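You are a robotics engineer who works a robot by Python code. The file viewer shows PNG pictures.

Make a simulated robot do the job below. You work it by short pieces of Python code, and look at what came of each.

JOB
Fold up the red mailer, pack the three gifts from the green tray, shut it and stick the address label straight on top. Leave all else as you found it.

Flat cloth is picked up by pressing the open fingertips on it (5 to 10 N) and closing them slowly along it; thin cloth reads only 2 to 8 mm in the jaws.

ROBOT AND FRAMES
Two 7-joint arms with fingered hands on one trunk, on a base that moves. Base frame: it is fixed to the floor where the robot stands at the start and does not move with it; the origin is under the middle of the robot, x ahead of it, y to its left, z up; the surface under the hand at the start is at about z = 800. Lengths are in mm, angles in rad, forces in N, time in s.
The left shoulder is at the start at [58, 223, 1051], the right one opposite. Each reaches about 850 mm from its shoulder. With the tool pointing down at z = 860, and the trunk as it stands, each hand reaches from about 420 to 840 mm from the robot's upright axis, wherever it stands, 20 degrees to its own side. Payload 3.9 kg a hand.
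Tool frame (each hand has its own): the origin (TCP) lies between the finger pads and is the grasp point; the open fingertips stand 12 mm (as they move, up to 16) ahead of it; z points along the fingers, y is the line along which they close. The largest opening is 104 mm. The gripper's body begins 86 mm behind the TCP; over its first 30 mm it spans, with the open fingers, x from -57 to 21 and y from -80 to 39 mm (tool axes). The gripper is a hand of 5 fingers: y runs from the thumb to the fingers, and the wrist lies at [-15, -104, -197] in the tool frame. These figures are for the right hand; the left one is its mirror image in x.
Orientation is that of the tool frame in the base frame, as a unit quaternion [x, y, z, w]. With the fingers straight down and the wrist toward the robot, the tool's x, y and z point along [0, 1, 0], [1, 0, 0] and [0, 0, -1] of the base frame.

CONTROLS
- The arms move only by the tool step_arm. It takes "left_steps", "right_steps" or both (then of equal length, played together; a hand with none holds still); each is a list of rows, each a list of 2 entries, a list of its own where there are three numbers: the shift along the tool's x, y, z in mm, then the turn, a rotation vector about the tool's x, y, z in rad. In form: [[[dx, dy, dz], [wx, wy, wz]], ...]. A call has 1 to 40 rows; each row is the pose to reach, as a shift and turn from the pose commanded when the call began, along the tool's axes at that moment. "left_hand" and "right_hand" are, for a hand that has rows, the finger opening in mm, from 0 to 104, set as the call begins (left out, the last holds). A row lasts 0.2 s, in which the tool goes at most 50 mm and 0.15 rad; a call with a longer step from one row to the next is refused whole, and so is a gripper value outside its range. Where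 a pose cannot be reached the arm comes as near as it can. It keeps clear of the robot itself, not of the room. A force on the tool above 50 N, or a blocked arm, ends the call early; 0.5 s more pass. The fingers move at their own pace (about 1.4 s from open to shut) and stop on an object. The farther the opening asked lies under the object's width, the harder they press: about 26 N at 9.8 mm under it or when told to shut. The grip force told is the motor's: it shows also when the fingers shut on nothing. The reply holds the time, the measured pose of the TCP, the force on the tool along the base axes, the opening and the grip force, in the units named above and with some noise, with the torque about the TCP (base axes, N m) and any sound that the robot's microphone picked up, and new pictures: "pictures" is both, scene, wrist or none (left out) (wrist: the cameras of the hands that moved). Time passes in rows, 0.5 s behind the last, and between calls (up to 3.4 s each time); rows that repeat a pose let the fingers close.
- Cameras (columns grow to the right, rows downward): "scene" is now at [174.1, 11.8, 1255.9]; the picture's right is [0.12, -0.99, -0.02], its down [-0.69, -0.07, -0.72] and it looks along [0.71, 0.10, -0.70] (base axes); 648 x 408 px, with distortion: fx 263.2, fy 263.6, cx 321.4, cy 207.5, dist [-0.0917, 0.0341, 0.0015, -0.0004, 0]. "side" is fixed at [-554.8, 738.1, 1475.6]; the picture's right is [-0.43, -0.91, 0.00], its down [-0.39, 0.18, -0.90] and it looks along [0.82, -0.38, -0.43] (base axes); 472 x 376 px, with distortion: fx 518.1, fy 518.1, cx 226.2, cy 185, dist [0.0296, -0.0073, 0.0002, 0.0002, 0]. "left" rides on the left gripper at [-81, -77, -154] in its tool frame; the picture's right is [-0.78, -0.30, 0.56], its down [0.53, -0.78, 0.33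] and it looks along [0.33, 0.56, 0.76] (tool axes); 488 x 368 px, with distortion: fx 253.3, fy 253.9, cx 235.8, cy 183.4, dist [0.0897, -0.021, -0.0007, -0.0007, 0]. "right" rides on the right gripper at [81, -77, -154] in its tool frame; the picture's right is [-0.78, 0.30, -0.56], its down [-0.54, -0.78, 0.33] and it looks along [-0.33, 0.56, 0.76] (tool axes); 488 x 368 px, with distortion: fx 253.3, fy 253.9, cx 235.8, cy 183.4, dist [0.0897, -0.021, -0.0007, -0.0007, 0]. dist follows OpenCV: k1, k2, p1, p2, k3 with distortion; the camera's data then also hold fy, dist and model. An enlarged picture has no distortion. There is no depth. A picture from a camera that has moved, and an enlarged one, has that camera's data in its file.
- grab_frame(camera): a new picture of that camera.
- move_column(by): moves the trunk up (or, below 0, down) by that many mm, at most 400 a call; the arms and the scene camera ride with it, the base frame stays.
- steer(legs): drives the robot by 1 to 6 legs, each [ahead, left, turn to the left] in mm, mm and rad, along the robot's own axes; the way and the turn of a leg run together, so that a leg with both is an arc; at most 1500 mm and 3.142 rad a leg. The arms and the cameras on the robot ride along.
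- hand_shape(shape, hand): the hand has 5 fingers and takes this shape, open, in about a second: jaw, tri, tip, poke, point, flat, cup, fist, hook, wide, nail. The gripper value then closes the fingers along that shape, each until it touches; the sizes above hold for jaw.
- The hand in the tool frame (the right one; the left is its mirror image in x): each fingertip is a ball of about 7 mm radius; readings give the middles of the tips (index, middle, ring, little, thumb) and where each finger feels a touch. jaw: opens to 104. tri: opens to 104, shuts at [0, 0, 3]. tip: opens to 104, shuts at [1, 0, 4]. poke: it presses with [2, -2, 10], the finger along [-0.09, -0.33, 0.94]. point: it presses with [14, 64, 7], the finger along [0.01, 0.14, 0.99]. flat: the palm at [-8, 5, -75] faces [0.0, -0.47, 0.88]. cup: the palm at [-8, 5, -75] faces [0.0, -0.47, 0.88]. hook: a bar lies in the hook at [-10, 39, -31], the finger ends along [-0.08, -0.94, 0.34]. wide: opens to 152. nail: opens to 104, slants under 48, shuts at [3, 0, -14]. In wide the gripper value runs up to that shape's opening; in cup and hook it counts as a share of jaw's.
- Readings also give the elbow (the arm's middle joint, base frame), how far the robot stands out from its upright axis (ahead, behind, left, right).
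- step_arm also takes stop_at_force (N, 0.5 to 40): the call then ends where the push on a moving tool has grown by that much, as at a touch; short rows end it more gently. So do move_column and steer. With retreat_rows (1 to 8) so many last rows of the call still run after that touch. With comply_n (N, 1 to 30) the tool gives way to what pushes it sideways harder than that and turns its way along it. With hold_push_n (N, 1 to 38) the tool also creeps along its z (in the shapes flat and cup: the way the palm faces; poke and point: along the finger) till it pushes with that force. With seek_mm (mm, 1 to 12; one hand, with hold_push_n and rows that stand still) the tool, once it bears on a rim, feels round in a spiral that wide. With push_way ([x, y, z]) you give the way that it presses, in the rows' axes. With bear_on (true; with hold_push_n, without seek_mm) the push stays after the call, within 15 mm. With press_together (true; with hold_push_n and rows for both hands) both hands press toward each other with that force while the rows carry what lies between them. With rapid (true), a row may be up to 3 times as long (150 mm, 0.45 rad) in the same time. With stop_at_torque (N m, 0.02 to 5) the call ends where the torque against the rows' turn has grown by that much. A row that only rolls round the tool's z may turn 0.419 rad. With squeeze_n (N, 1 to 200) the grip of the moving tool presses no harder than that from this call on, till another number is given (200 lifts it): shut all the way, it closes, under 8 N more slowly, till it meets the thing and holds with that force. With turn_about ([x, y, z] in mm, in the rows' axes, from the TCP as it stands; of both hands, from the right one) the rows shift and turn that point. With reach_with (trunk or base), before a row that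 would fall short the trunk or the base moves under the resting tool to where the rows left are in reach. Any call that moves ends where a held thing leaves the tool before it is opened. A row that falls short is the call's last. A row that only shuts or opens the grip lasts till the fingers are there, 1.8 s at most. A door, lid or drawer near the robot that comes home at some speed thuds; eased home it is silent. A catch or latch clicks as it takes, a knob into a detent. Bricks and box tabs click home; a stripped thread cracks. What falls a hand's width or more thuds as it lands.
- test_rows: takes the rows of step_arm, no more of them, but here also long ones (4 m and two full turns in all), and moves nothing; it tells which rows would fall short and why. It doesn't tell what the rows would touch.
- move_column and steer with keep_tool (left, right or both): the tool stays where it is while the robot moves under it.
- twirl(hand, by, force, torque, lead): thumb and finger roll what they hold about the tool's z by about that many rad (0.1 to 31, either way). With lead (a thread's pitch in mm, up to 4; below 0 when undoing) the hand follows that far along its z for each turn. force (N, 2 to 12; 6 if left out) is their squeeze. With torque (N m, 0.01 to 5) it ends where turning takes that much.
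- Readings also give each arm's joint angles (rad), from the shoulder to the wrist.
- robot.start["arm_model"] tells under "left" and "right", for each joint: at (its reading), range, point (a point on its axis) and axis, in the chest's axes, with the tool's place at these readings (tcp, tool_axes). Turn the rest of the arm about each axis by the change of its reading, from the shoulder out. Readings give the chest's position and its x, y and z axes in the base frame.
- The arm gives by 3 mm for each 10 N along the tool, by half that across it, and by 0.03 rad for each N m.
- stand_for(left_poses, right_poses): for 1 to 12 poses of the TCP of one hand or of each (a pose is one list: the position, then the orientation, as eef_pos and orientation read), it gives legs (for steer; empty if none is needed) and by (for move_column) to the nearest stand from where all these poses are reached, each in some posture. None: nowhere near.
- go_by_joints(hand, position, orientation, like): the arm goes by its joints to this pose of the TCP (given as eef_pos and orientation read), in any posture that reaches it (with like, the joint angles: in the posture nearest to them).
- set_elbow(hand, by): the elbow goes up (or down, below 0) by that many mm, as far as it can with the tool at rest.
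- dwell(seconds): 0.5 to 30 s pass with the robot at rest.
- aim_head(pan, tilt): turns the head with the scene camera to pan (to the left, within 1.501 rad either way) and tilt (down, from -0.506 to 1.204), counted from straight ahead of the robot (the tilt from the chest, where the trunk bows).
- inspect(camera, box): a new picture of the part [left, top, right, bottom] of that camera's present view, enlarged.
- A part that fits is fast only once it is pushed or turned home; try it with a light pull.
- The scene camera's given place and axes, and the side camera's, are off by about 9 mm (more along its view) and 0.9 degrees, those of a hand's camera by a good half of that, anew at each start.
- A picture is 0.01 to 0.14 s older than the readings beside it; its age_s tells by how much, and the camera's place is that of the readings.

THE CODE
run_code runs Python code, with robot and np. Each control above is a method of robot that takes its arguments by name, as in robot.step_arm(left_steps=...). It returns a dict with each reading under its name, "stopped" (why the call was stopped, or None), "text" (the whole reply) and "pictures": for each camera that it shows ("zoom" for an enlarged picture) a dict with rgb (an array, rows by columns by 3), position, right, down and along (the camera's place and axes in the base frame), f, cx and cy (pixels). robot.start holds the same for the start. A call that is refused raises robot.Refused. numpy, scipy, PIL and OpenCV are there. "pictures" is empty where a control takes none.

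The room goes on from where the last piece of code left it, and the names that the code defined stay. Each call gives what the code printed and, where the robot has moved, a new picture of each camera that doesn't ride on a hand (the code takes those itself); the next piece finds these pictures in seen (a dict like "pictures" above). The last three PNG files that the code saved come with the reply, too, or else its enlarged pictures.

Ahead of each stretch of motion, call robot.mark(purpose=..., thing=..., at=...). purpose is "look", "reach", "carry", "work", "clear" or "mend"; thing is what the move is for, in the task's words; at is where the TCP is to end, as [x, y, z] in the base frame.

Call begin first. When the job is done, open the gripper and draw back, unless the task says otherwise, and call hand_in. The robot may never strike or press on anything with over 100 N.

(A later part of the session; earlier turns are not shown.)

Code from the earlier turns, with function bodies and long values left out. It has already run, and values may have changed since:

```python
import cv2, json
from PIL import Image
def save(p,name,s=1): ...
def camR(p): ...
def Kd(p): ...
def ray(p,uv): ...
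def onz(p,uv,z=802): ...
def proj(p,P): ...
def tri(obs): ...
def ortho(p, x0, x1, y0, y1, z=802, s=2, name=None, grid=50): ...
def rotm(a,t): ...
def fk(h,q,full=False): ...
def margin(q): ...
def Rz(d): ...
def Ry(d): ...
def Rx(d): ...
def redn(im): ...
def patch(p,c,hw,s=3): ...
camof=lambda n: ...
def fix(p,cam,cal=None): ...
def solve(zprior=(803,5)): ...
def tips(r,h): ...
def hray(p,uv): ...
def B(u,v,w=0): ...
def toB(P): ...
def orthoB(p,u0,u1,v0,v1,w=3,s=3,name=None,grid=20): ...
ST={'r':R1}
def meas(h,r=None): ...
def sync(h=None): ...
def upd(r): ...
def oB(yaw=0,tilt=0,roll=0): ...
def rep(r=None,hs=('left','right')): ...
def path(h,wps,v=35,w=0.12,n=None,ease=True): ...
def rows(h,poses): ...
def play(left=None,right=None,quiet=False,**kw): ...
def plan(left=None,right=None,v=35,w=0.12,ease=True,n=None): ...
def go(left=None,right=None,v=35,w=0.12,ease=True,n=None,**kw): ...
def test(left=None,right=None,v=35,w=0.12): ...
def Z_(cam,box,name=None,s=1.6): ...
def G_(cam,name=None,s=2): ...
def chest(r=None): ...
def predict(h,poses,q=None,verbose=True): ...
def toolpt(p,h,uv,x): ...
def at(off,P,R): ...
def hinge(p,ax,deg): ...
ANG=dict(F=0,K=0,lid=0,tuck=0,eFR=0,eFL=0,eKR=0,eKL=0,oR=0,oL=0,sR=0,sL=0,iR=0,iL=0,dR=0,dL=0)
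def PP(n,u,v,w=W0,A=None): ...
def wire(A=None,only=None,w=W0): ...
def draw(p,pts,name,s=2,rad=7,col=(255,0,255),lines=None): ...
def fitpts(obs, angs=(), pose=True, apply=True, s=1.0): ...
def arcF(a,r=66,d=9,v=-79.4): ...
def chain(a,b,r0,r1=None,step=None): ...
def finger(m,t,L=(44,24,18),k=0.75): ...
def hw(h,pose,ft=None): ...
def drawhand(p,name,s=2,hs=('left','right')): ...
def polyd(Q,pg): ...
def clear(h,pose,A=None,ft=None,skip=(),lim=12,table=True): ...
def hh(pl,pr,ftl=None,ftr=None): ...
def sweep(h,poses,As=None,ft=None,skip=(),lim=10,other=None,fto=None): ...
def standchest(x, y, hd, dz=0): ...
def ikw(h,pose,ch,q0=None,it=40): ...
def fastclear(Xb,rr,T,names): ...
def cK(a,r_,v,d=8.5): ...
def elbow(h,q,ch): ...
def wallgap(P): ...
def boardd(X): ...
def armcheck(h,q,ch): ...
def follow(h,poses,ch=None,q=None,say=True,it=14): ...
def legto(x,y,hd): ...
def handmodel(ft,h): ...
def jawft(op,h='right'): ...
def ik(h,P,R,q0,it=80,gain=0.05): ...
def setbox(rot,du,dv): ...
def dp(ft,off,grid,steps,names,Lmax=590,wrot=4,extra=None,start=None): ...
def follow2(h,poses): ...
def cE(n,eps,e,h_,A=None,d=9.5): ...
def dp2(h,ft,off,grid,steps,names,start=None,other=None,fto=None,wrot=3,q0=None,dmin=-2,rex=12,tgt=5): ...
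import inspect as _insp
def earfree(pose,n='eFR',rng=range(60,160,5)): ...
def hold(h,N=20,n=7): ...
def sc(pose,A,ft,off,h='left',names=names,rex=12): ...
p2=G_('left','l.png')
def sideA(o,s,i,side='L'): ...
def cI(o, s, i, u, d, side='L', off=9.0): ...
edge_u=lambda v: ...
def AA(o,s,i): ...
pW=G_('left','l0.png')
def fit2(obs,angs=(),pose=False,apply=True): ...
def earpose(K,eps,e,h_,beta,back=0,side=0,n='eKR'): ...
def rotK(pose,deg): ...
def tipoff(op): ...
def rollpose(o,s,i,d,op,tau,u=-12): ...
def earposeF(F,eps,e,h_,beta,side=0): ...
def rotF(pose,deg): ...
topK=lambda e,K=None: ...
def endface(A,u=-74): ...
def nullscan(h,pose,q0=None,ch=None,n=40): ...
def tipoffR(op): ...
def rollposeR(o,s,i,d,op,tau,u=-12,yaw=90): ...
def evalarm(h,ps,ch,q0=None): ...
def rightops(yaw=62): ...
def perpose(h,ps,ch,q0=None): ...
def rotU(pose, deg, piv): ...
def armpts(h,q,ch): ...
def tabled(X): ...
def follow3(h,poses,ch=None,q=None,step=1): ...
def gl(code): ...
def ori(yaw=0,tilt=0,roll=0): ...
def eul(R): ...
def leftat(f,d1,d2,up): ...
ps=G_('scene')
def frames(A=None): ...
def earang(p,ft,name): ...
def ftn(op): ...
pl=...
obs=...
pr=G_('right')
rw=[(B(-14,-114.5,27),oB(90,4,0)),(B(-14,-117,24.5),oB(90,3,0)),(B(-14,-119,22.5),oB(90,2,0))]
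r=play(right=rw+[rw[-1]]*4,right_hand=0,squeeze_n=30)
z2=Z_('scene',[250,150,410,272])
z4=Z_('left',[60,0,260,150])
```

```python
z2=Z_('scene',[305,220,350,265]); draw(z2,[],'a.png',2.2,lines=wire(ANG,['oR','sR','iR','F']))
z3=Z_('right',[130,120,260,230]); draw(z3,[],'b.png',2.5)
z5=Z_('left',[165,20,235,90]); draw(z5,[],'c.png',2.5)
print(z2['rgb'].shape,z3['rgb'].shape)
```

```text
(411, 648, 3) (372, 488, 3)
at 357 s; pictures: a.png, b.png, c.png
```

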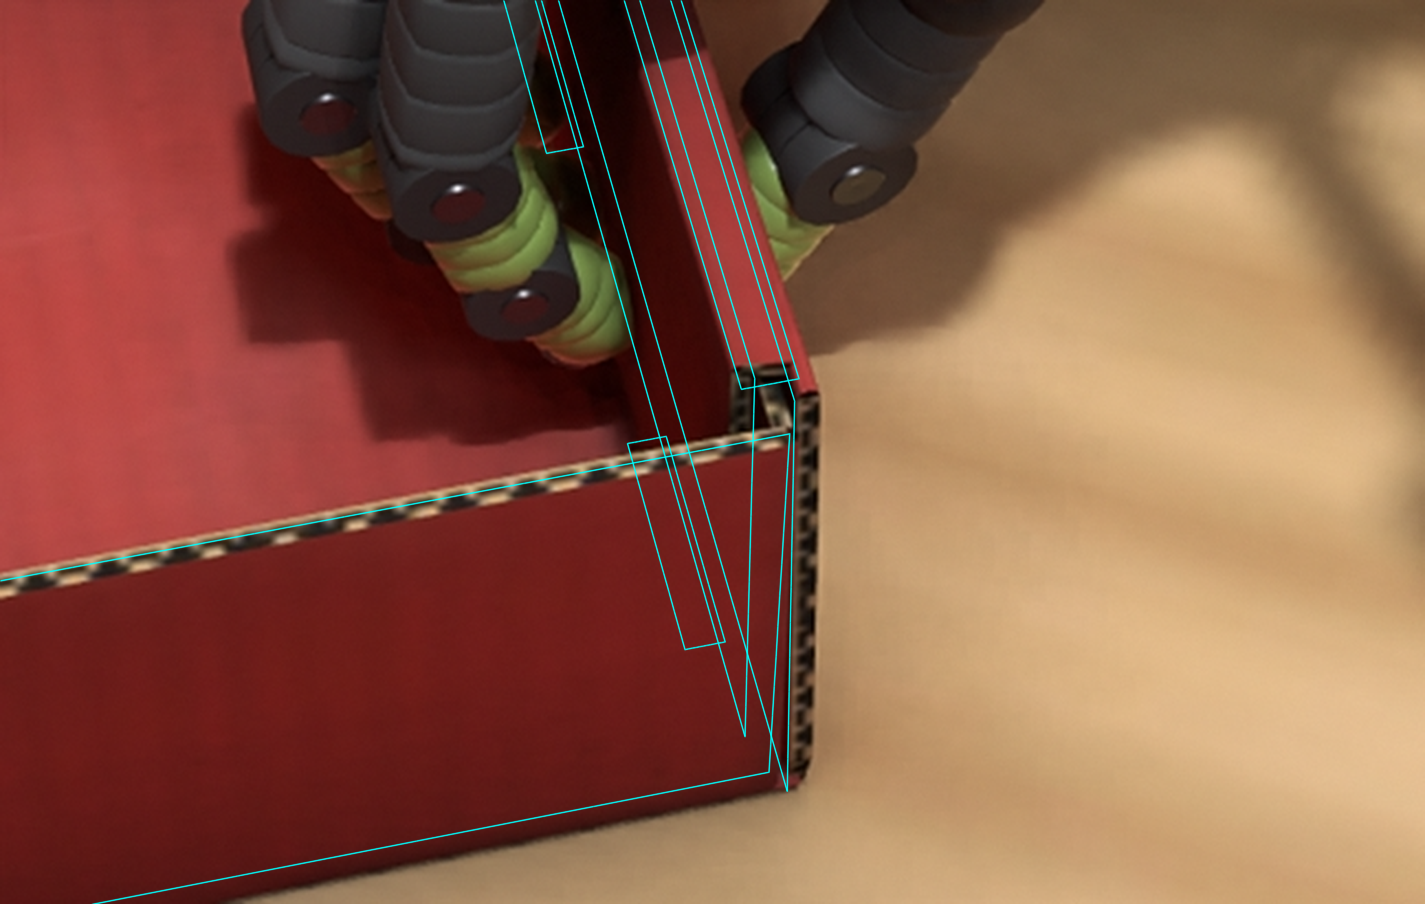

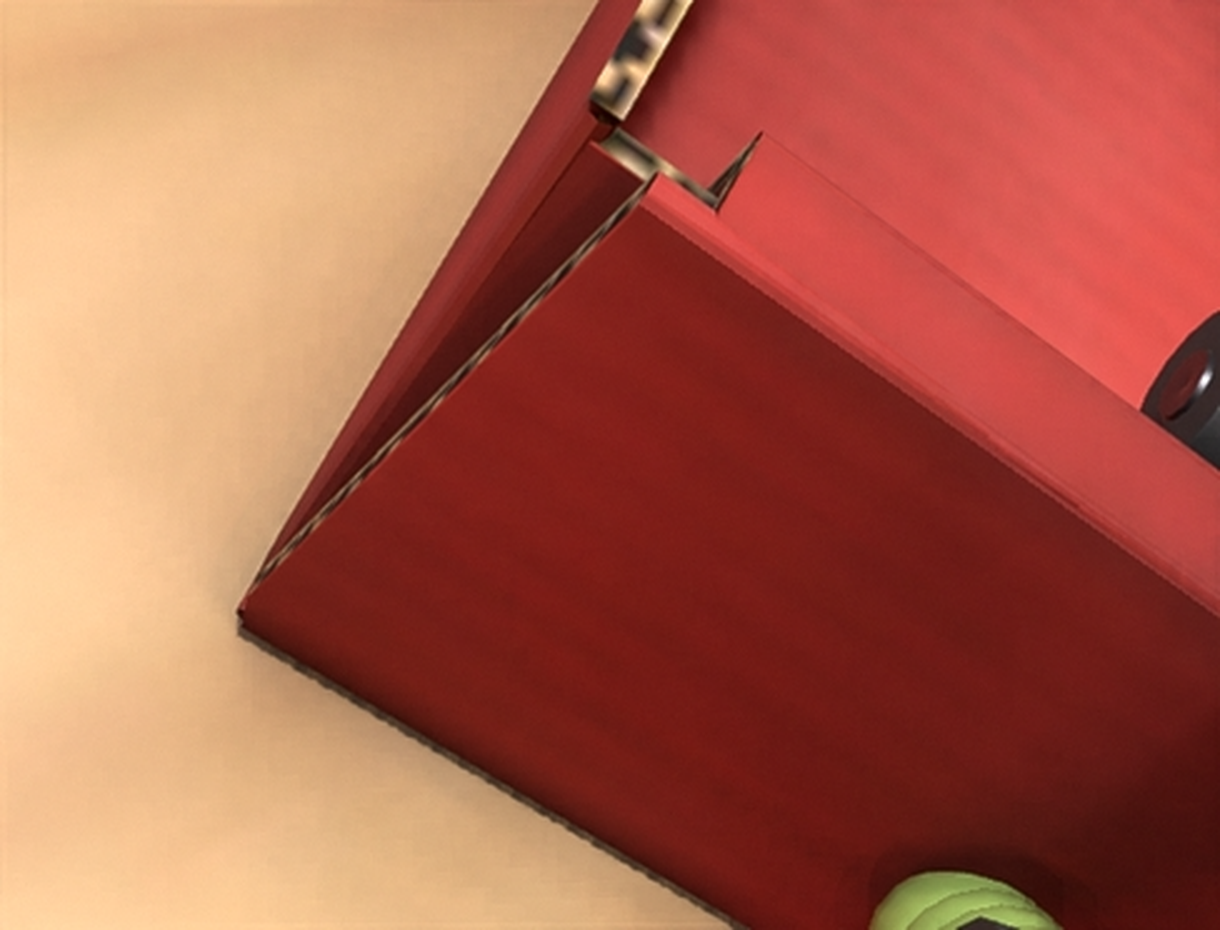

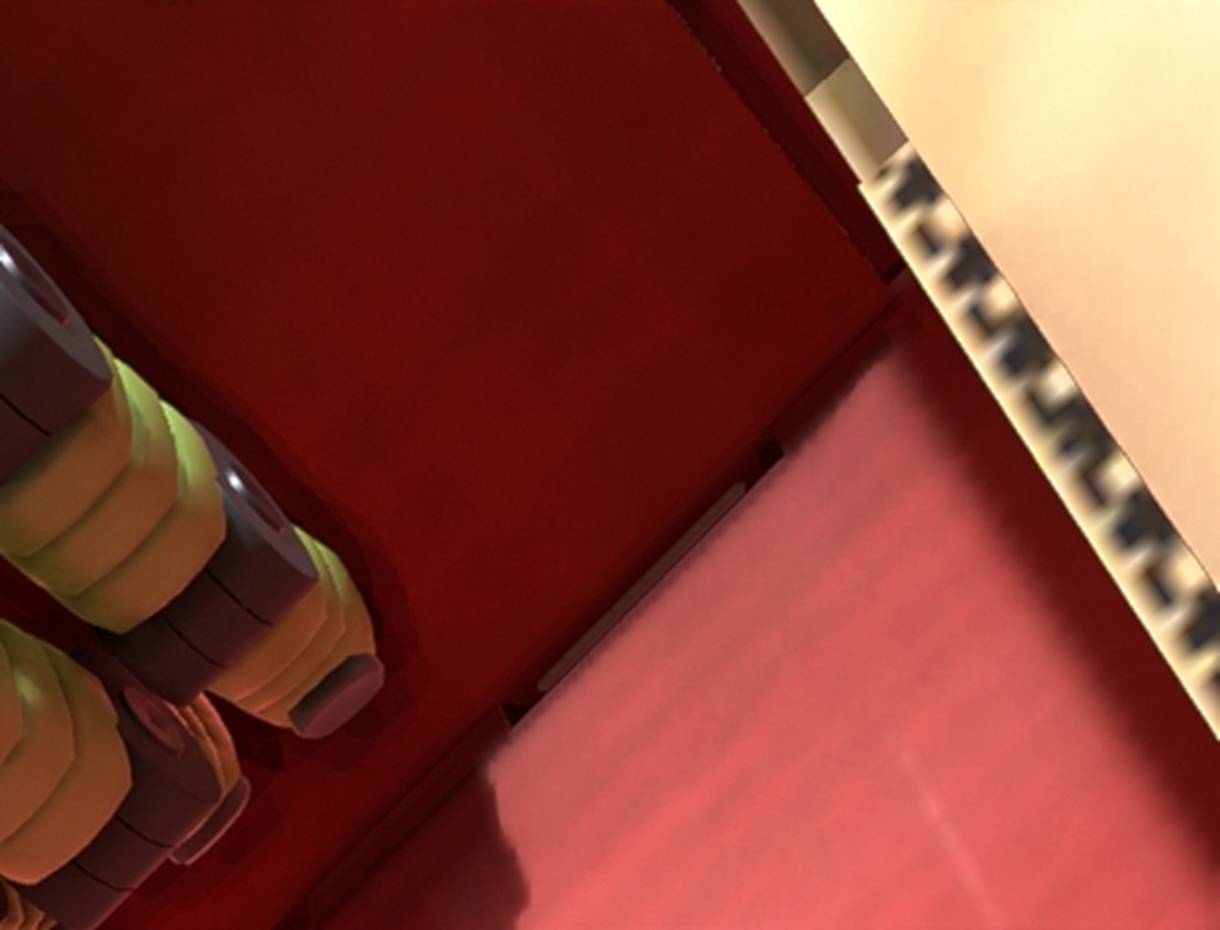

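```python
rw=[(B(-14,-117,28),oB(90,5,0)),(B(-14,-118,30.5),oB(90,8,0)),(B(-14,-119,31),oB(90,11,0))]
r=play(right=rw+[rw[-1]]*3); rep(r,['left']); print(toB(tips(r,'right')))
z2=Z_('scene',[250,150,410,272]); draw(z2,[],'a.png',2.2)
z4=Z_('left',[60,0,260,150]); draw(z4,[],'c.png',2.5,lines=wire(ANG,['iR']))
```

```text
right tcpB [ -13.6 -121.2   29.5] F [-1.  -1.7 -1.5] w 9.7 g 25.7 elbB [-261.4 -388.3  268.1] marg 0.76
  > left_touch: [[-10.4, 55.2, 10.5], [7.2, 51.5, 10.8], -, -, [-8.7, -25.0, -63.4]]
  > right_touch: [[6.0, 8.1, 2.9], [-11.0, 8.1, 1.9], [-27.9, 8.8, -1.2], [-42.9, 10.9, -13.3], [0.4, -1.0, 1.5]]
  > right joints allow a turn about the tool's z of: [0.873, -0.873]
left tcpB [-8.6 97.8 11.9] F [-1.6  0.6 20.7] w 83.9 g 0.2 elbB [-216.3  410.5  228.5] marg 0.80
  > left_touch: [[-10.4, 55.2, 10.5], [7.2, 51.5, 10.8], -, -, [-8.7, -25.0, -63.4]]
  > right_touch: [[6.0, 8.1, 2.9], [-11.0, 8.1, 1.9], [-27.9, 8.8, -1.2], [-42.9, 10.9, -13.3], [0.4, -1.0, 1.5]]
  > right joints allow a turn about the tool's z of: [0.873, -0.873]
[[ -20.5 -108.5   28.1]
 [  -2.1 -108.    28.8]
 [  13.4 -107.8   32.3]
 [  29.2 -107.7   44.2]
 [ -14.5 -127.3   26.7]]
at 359 s; pictures: scene, side, a.png, c.png
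```

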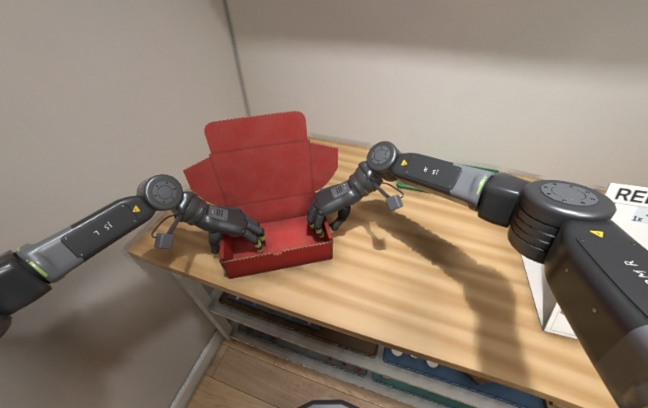

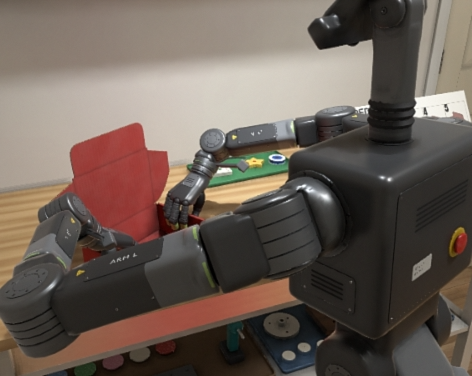

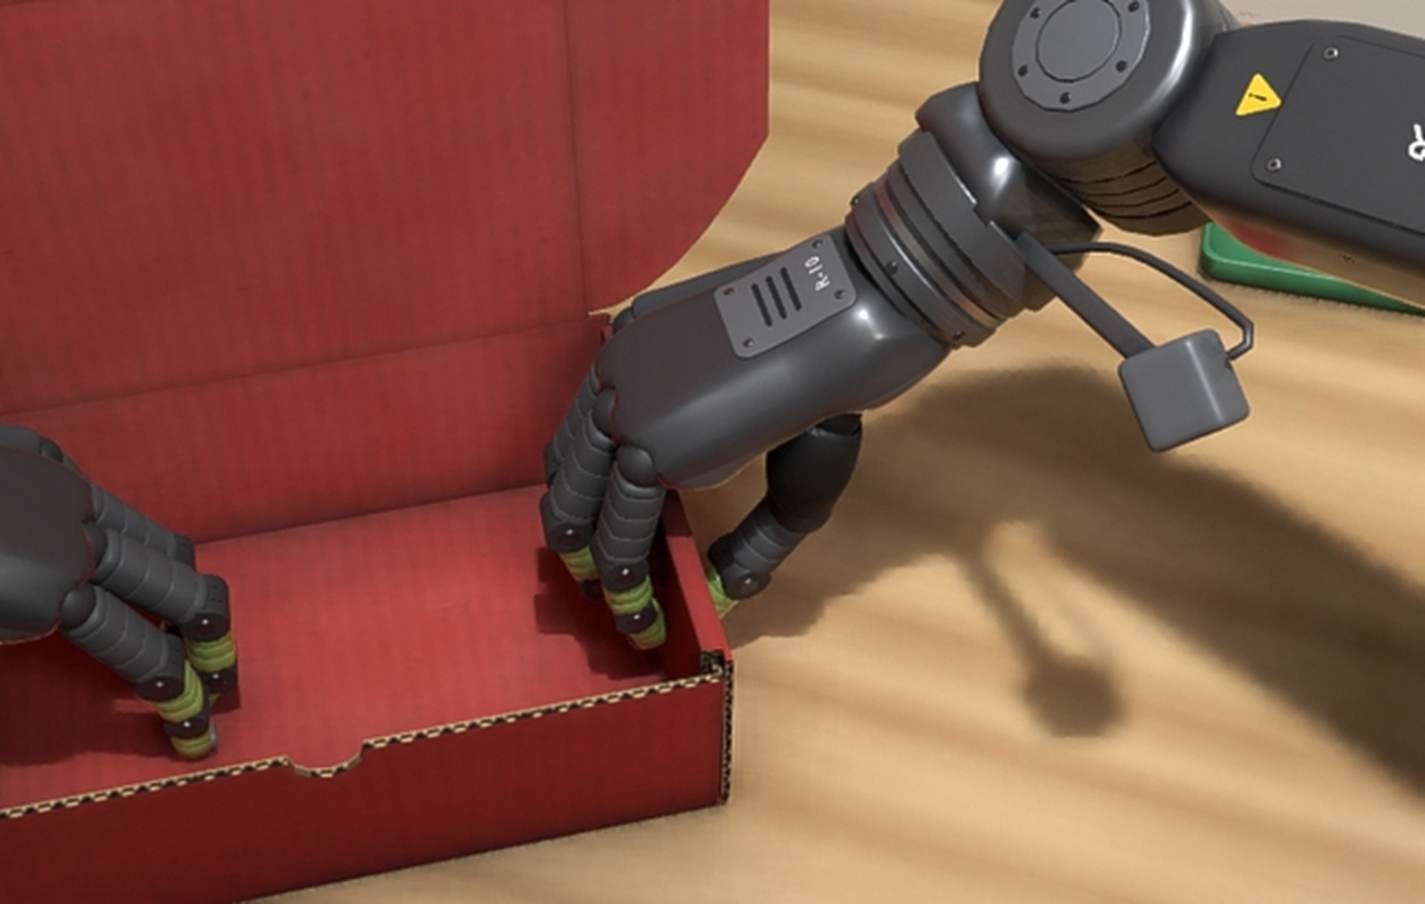

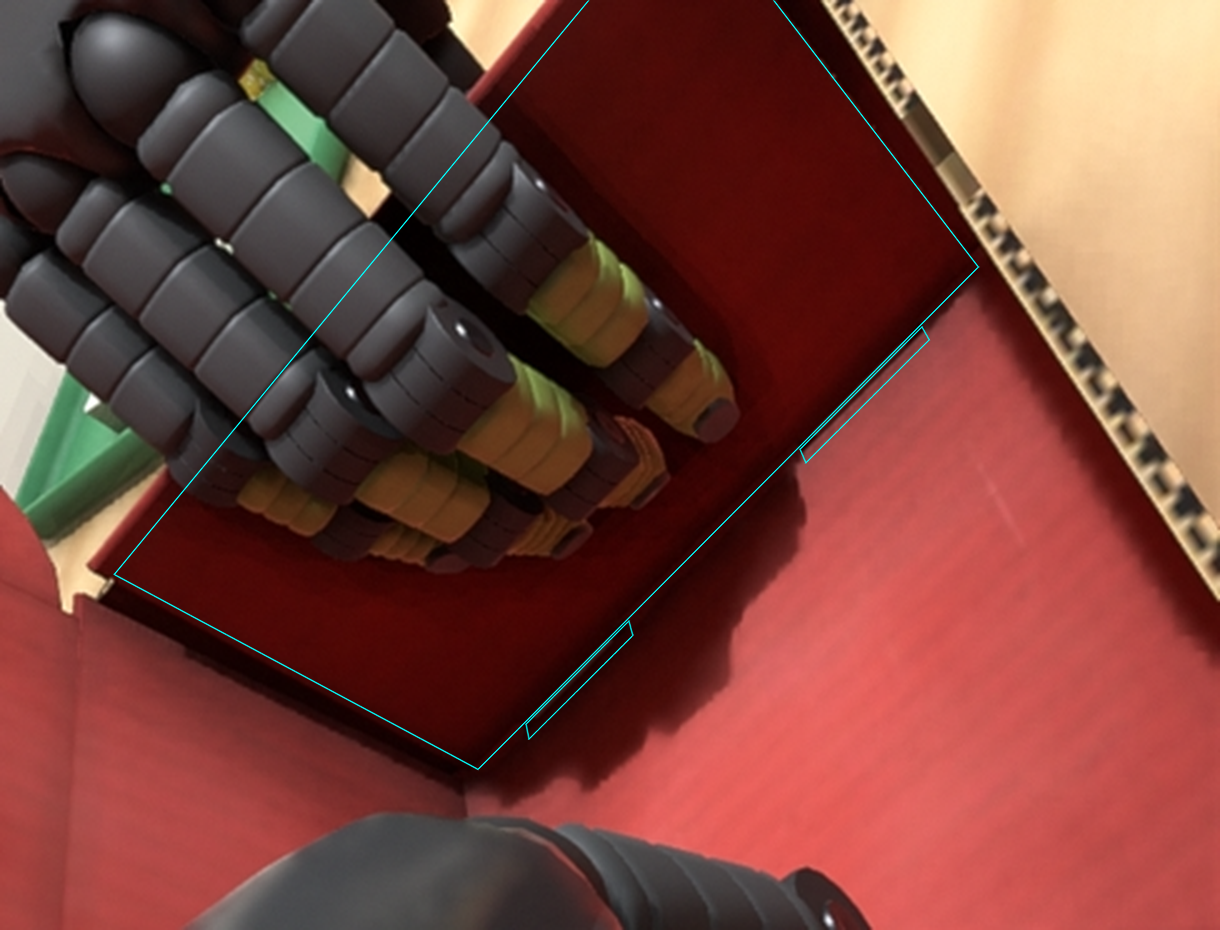

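```python
rw=[(B(-14,-120.5,27),oB(90,8,0)),(B(-14,-120.5,23),oB(90,4,0)),(B(-14,-120,19),oB(90,0,0)),(B(-14,-119.5,15),oB(90,-3,0)),(B(-14,-119.5,12),oB(90,-6,0))]
follow3('right',rw)
r=play(right=rw+[rw[-1]]*3); rep(r,['left']); print(toB(tips(r,'right')))
z2=Z_('scene',[305,220,350,265]); draw(z2,[],'a.png',2.2)
z4=Z_('left',[60,0,260,150]); draw(z4,[],'c.png',2.5)
```

```text
right 0.76/101/155 0.73/109/160 0.71/118/164 0.68/126/165 0.66/133/166 elbow [ 400.6   28.  1101. ]
right tcpB [ -13.1 -119.4   27.3] F [-5.1 -3.  23. ] w 10.6 g 25.7 elbB [-243.4 -362.5  310.3] marg 0.66
  > left_touch: [[-8.8, 54.7, 10.2], [6.9, 52.0, 10.3], -, -, [-8.9, -25.2, -63.2]]
  > right_touch: [[5.1, 7.2, 3.9], [-12.0, 7.3, 2.3], [-27.3, 7.2, -1.1], -, [1.0, -1.7, 1.7]]
  > right joints allow a turn about the tool's z of: [0.698, -0.698]
  > heard: click, click
left tcpB [-9.7 98.  11.9] F [ 2.6  2.  19.3] w 83.9 g 0.5 elbB [-216.4  407.   227.3] marg 0.80
  > left_touch: [[-8.8, 54.7, 10.2], [6.9, 52.0, 10.3], -, -, [-8.9, -25.2, -63.2]]
  > right_touch: [[5.1, 7.2, 3.9], [-12.0, 7.3, 2.3], [-27.3, 7.2, -1.1], -, [1.0, -1.7, 1.7]]
  > right joints allow a turn about the tool's z of: [0.698, -0.698]
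  > heard: click, click
[[ -18.6 -109.2   23.1]
 [  -2.7 -107.6   23.9]
 [  13.8 -106.8   27.1]
 [  29.3 -105.    40.3]
 [ -14.3 -126.3   26.9]]
at 360 s; pictures: scene, side, a.png, c.png
```

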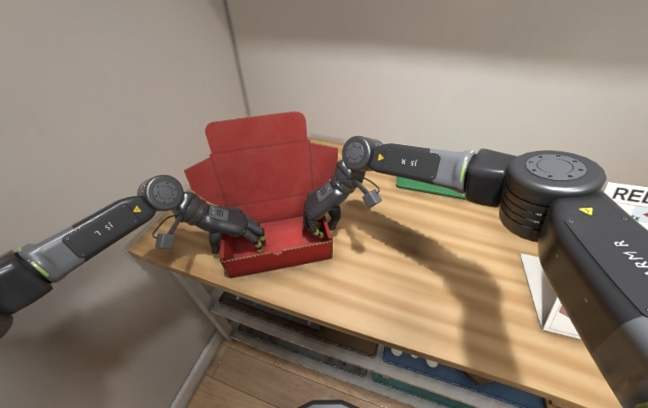

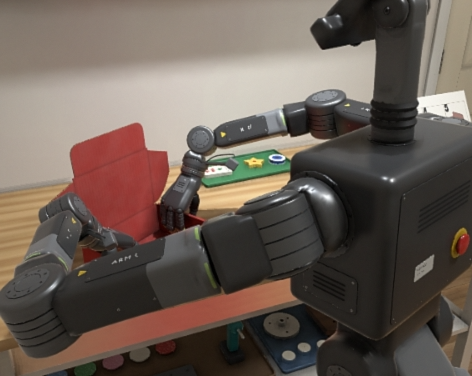

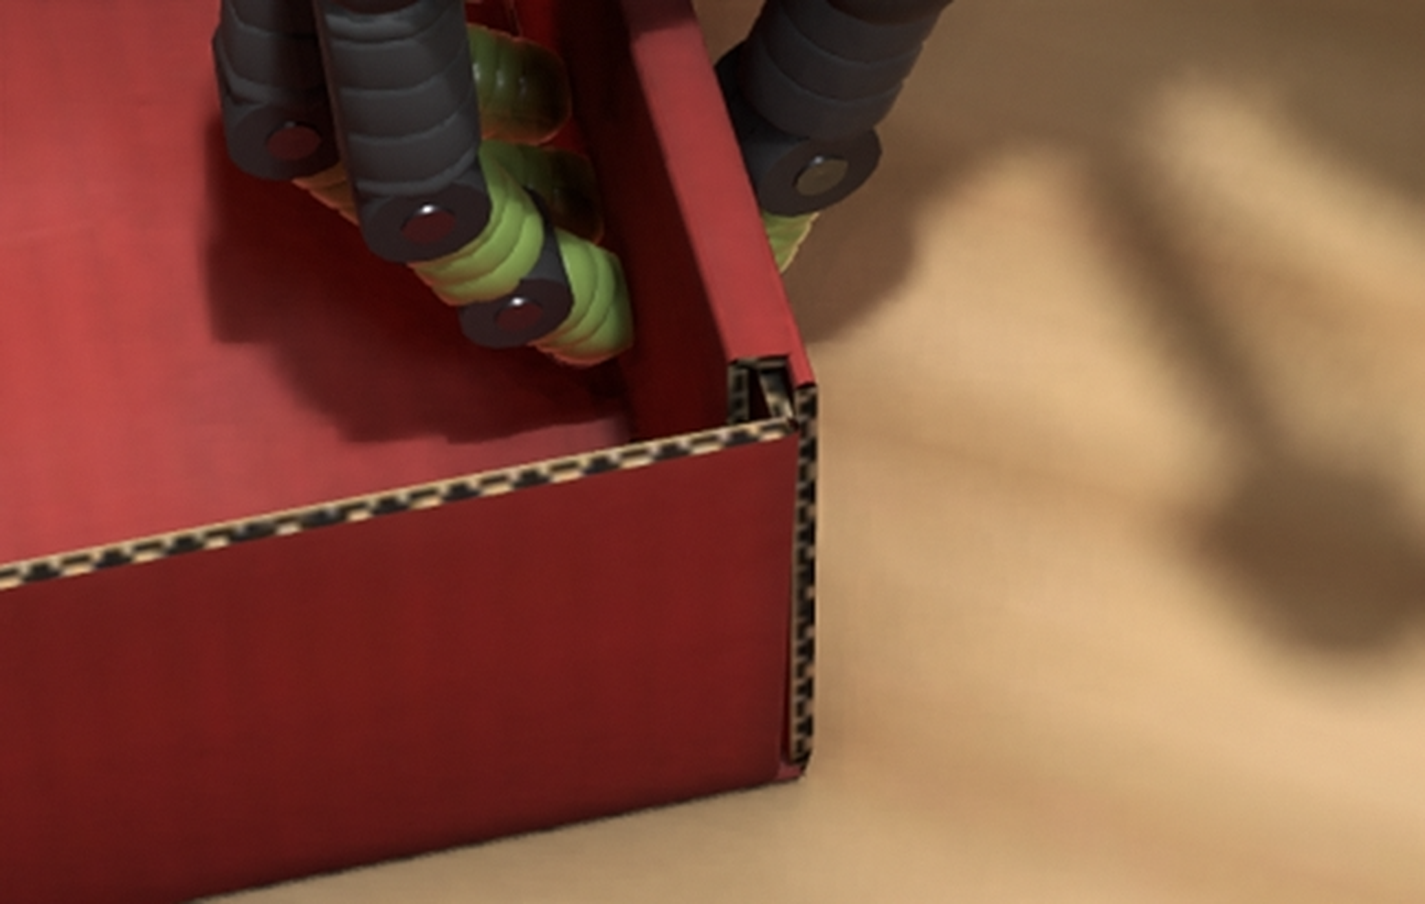

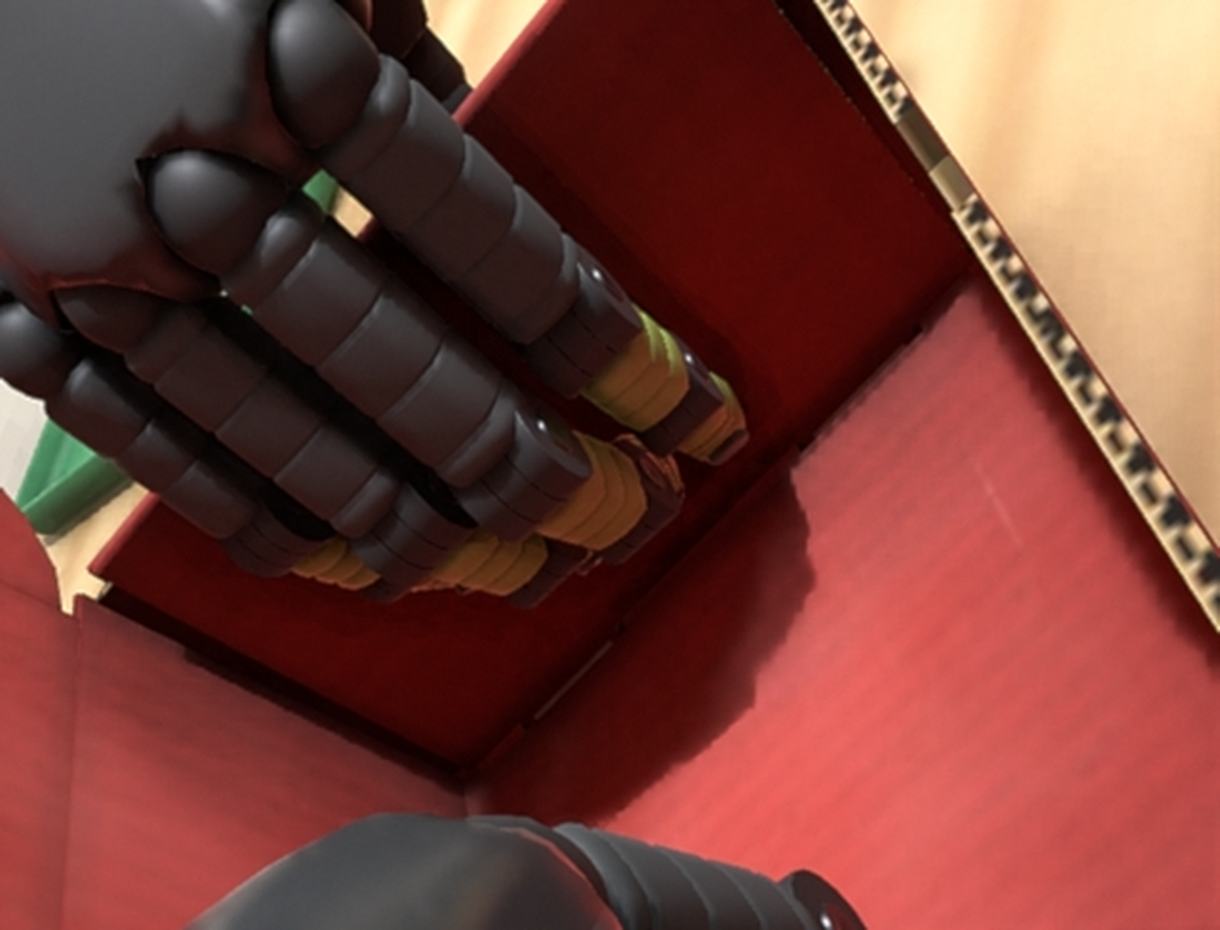

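```python
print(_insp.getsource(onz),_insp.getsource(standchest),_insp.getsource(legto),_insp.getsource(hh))
for nm,uv,z in[('tags',(841,338),822),('star',(934,350),818),('spool',(987,363),822),('trayFL',(795,369),812),('trayFR',(1021,403),812),('trayBL',(802,306),812),('trayBR',(1005,340),812)]:
    print(nm,onz(ps,np.array(uv)/2,z))
ch=chest(); print(ch)
q0=np.array(ST['r']['right_joint angles'])
for P in[(810,130,815),(810,-50,815),(805,-115,815)]:
    for yw in(-3,-25):
        for t_ in(5,15):
            p=(np.array(P,float),ori(yw,t_,0)); q,m=ikw('right',p,ch,q0,120); print(P,yw,t_,round(m,2),round(armcheck('right',q,ch)),q.round(1))
```

```text
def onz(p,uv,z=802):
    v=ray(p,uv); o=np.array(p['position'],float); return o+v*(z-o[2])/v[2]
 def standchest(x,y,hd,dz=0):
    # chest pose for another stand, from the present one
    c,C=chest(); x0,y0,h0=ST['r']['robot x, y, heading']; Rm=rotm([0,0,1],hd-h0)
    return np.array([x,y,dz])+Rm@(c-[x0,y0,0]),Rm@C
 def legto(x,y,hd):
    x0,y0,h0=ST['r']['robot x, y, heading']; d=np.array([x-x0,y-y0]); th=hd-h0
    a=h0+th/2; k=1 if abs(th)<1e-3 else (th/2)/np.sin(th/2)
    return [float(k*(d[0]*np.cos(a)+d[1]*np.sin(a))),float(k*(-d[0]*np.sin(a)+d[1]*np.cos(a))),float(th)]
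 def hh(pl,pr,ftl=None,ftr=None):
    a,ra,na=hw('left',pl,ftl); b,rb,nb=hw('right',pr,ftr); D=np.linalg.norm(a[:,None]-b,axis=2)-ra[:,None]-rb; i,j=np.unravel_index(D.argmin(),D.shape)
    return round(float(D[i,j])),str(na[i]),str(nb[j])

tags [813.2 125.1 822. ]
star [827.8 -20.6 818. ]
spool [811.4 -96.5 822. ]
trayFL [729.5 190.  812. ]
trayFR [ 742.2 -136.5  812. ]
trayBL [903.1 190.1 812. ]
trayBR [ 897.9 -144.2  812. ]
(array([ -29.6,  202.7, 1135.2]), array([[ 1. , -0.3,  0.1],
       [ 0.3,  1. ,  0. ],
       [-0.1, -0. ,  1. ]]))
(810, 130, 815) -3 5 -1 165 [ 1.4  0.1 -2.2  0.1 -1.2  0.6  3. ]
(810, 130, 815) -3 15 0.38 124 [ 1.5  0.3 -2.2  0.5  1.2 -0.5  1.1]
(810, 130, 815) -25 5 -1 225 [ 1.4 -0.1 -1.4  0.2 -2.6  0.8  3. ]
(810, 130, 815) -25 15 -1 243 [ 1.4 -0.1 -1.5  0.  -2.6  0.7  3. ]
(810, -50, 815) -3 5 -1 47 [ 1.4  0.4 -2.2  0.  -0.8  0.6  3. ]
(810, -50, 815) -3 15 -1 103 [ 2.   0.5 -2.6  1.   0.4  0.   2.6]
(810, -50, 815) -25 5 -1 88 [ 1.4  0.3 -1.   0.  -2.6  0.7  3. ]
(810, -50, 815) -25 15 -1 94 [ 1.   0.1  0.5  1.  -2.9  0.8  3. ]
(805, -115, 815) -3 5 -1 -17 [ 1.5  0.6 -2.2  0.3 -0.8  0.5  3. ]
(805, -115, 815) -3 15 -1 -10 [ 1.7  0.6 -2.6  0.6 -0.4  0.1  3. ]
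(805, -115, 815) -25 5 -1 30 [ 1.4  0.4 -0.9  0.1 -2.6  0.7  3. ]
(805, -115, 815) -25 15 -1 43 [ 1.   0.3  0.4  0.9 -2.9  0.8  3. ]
at 360 s; pictures: none, as the robot has not moved
```

```python
s0=robot.start
for k in('chest position','chest axes','robot x, y, heading','trunk travel left (down, up)','stands out'): print(k,s0.get(k),ST['r'].get(k))
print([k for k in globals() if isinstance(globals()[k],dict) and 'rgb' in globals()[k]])
pS=G_('side'); 
zs=Z_('side',[330,70,472,190],'a.png',2.5)
zh=Z_('scene',[520,150,648,290],'b.png',2)
```

```text
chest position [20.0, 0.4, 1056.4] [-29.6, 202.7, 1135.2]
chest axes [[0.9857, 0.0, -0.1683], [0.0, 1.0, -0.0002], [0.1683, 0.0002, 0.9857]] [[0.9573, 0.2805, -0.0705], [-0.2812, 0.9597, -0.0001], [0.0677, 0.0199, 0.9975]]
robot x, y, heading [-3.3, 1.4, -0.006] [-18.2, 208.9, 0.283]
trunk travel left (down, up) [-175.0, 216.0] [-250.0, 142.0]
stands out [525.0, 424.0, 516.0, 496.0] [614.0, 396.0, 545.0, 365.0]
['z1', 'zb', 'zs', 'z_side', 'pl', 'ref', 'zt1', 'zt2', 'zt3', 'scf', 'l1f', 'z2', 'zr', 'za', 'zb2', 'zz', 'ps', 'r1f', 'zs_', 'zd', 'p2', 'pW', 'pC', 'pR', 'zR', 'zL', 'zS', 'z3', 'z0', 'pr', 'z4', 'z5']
at 360 s; pictures: a.png, b.png
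```

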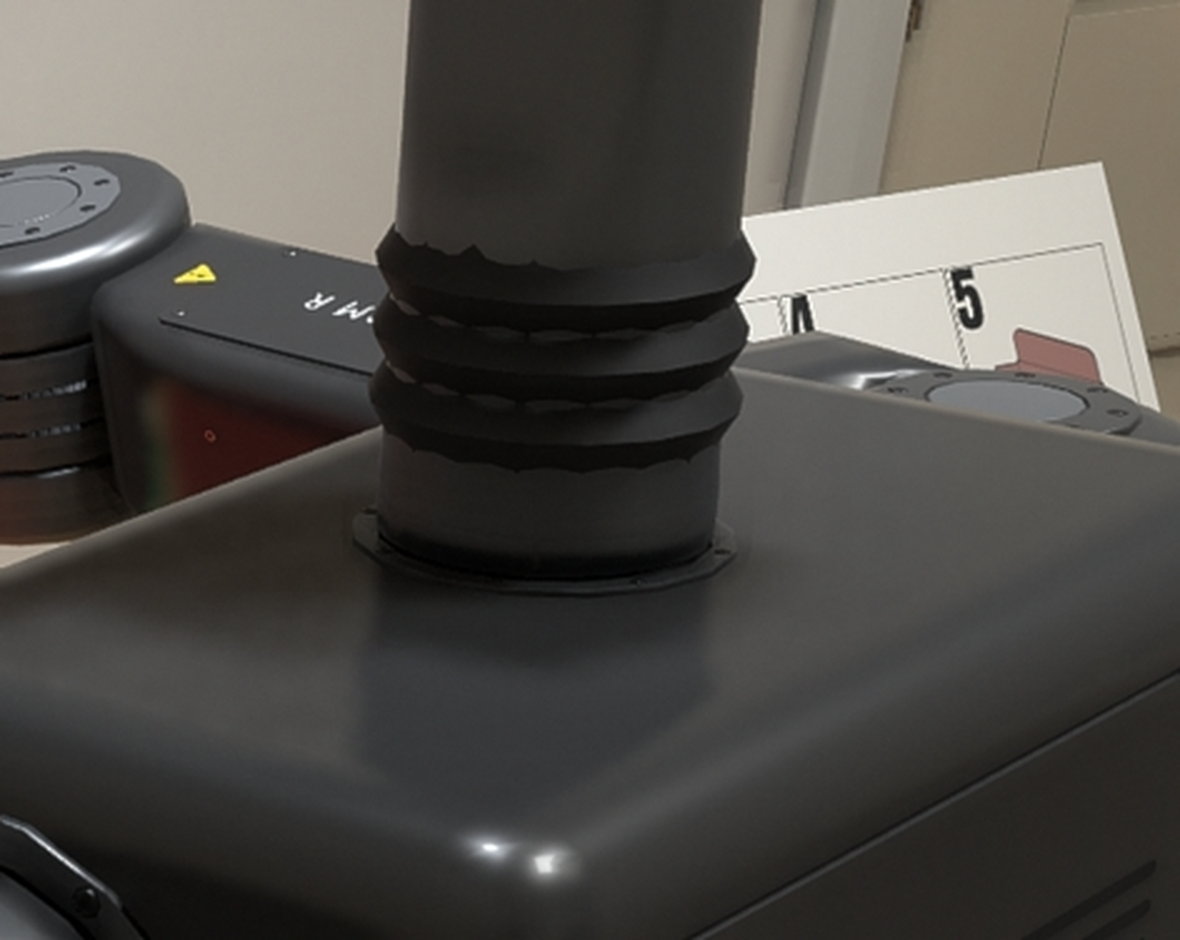

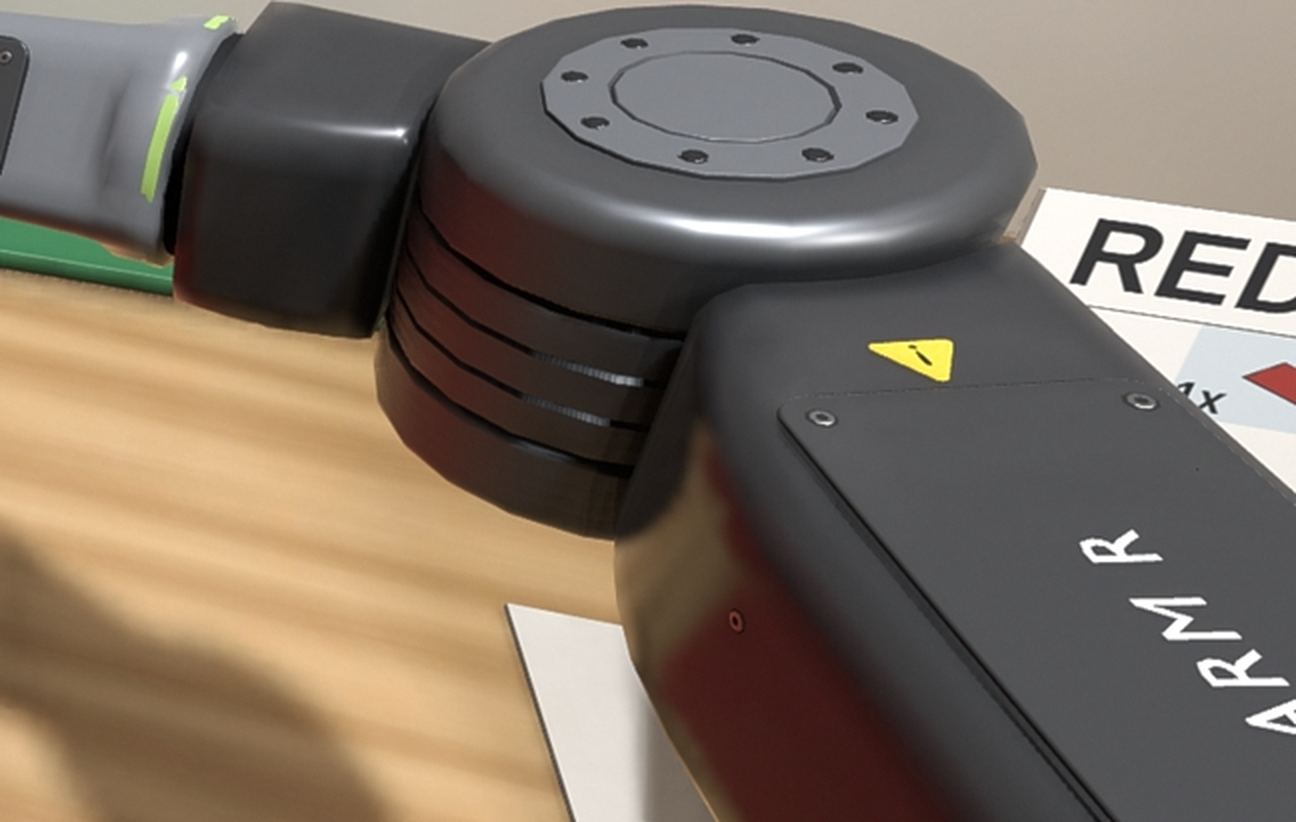

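```python
names=['zb','z_side','ref','zt1','zt2','zt3','scf','l1f','zr','za','zb2','zz','r1f','zs_','zd','p2','pW','pC','pR','zR','zL','zS','z0']
sheet=np.zeros((5*210,5*300,3),np.uint8)
for i,k in enumerate(names):
    im=np.array(Image.fromarray(globals()[k]['rgb']).resize((300,210))); cv2.putText(im,k,(5,20),0,0.7,(255,255,0),2); sheet[i//5*210:i//5*210+210,i%5*300:i%5*300+300]=im
Image.fromarray(sheet).save('a.png')
save(robot.start['pictures']['side'],'b.png',2.5)
```

```text
at 360 s; pictures: a.png, b.png
```

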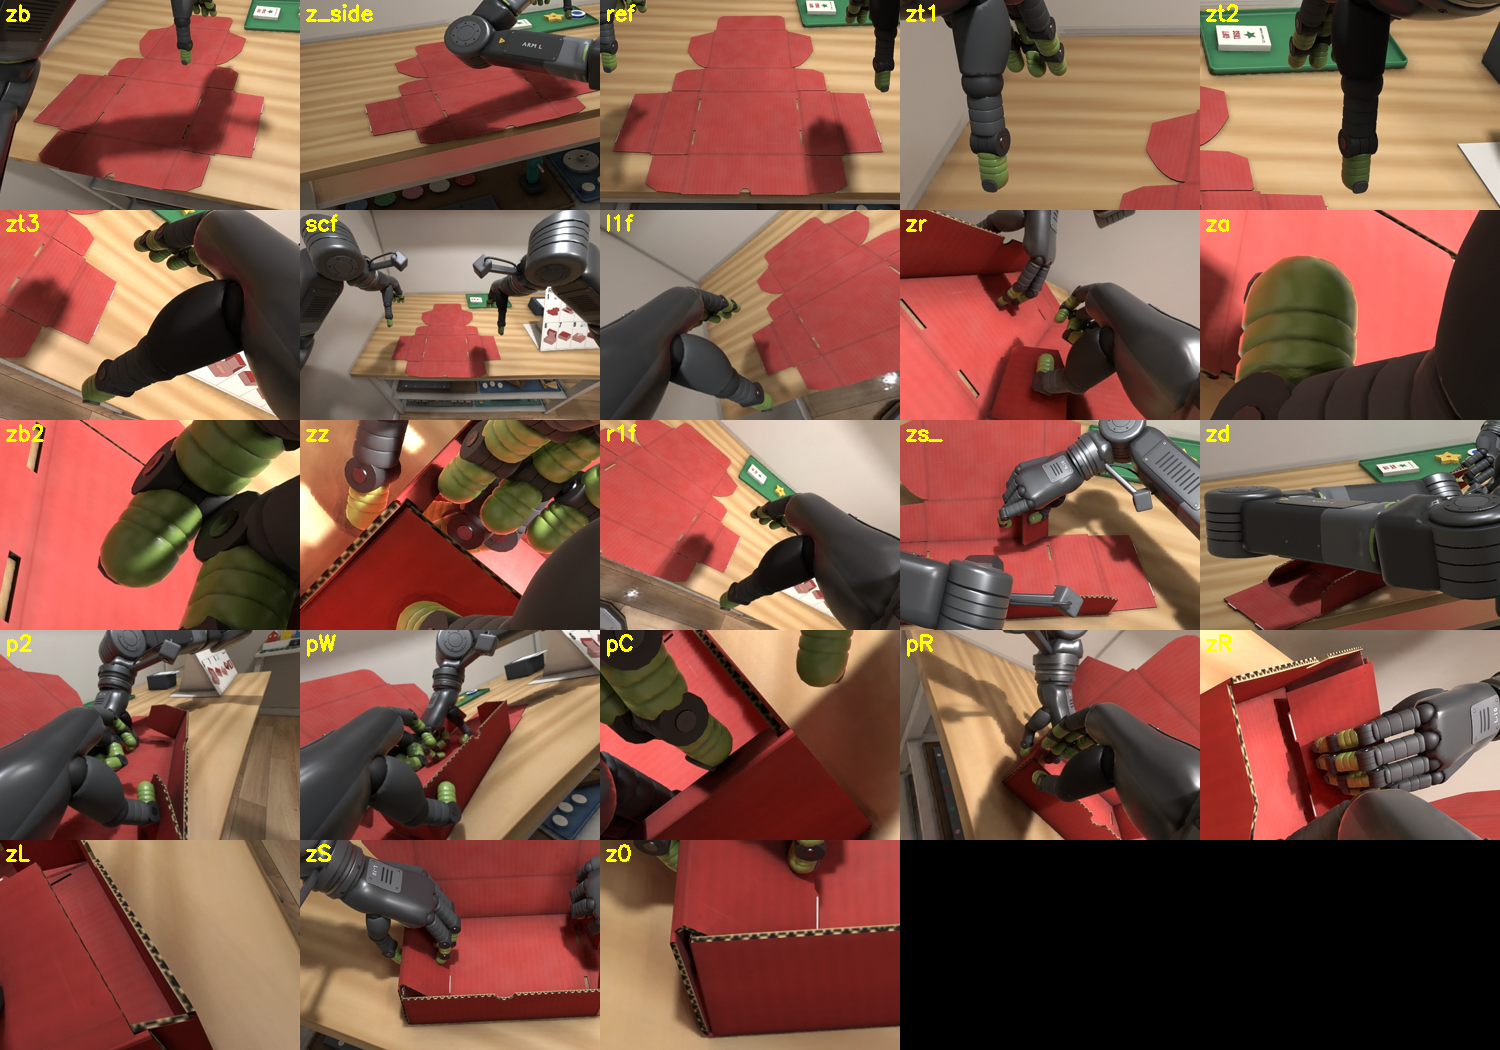

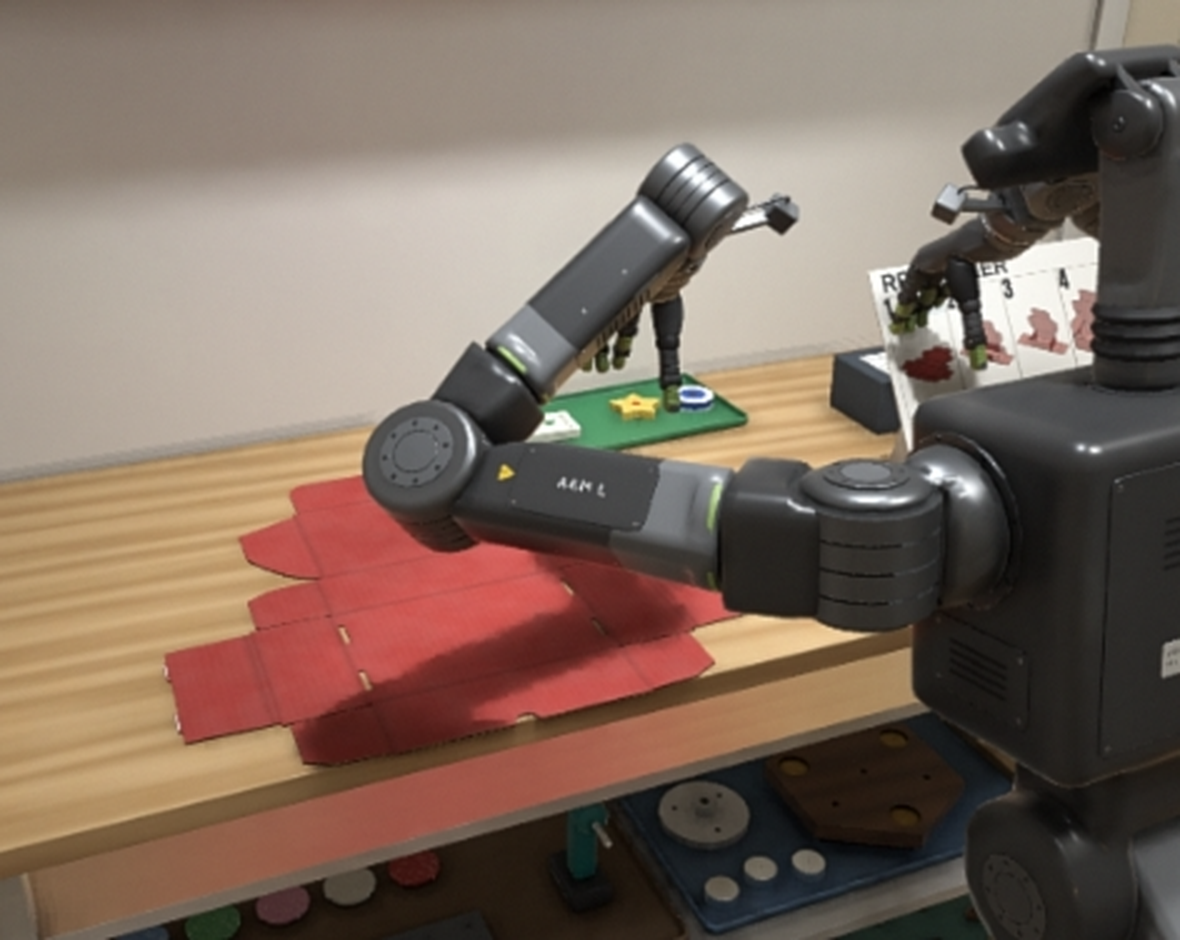

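```python
def crop(p,box,s,name):
    im=Image.fromarray(p['rgb']).crop(box); im=im.resize((int(im.width*s),int(im.height*s)),Image.BICUBIC); im.save(name); return im
crop(pW,(310,10,488,140),6,'a.png'); crop(p2,(220,20,400,150),6,'b.png'); crop(ps,(540,170,648,270),8,'c.png')
print(pW['position'],p2['position'],ps['position'],pW['rgb'].shape,p2['rgb'].shape)
```

```text
[203.2 422.5 967.5] [279.3 457.9 979.8] [  92.2  239.2 1329.8] (368, 488, 3) (368, 488, 3)
at 360 s; pictures: a.png, b.png, c.png
```

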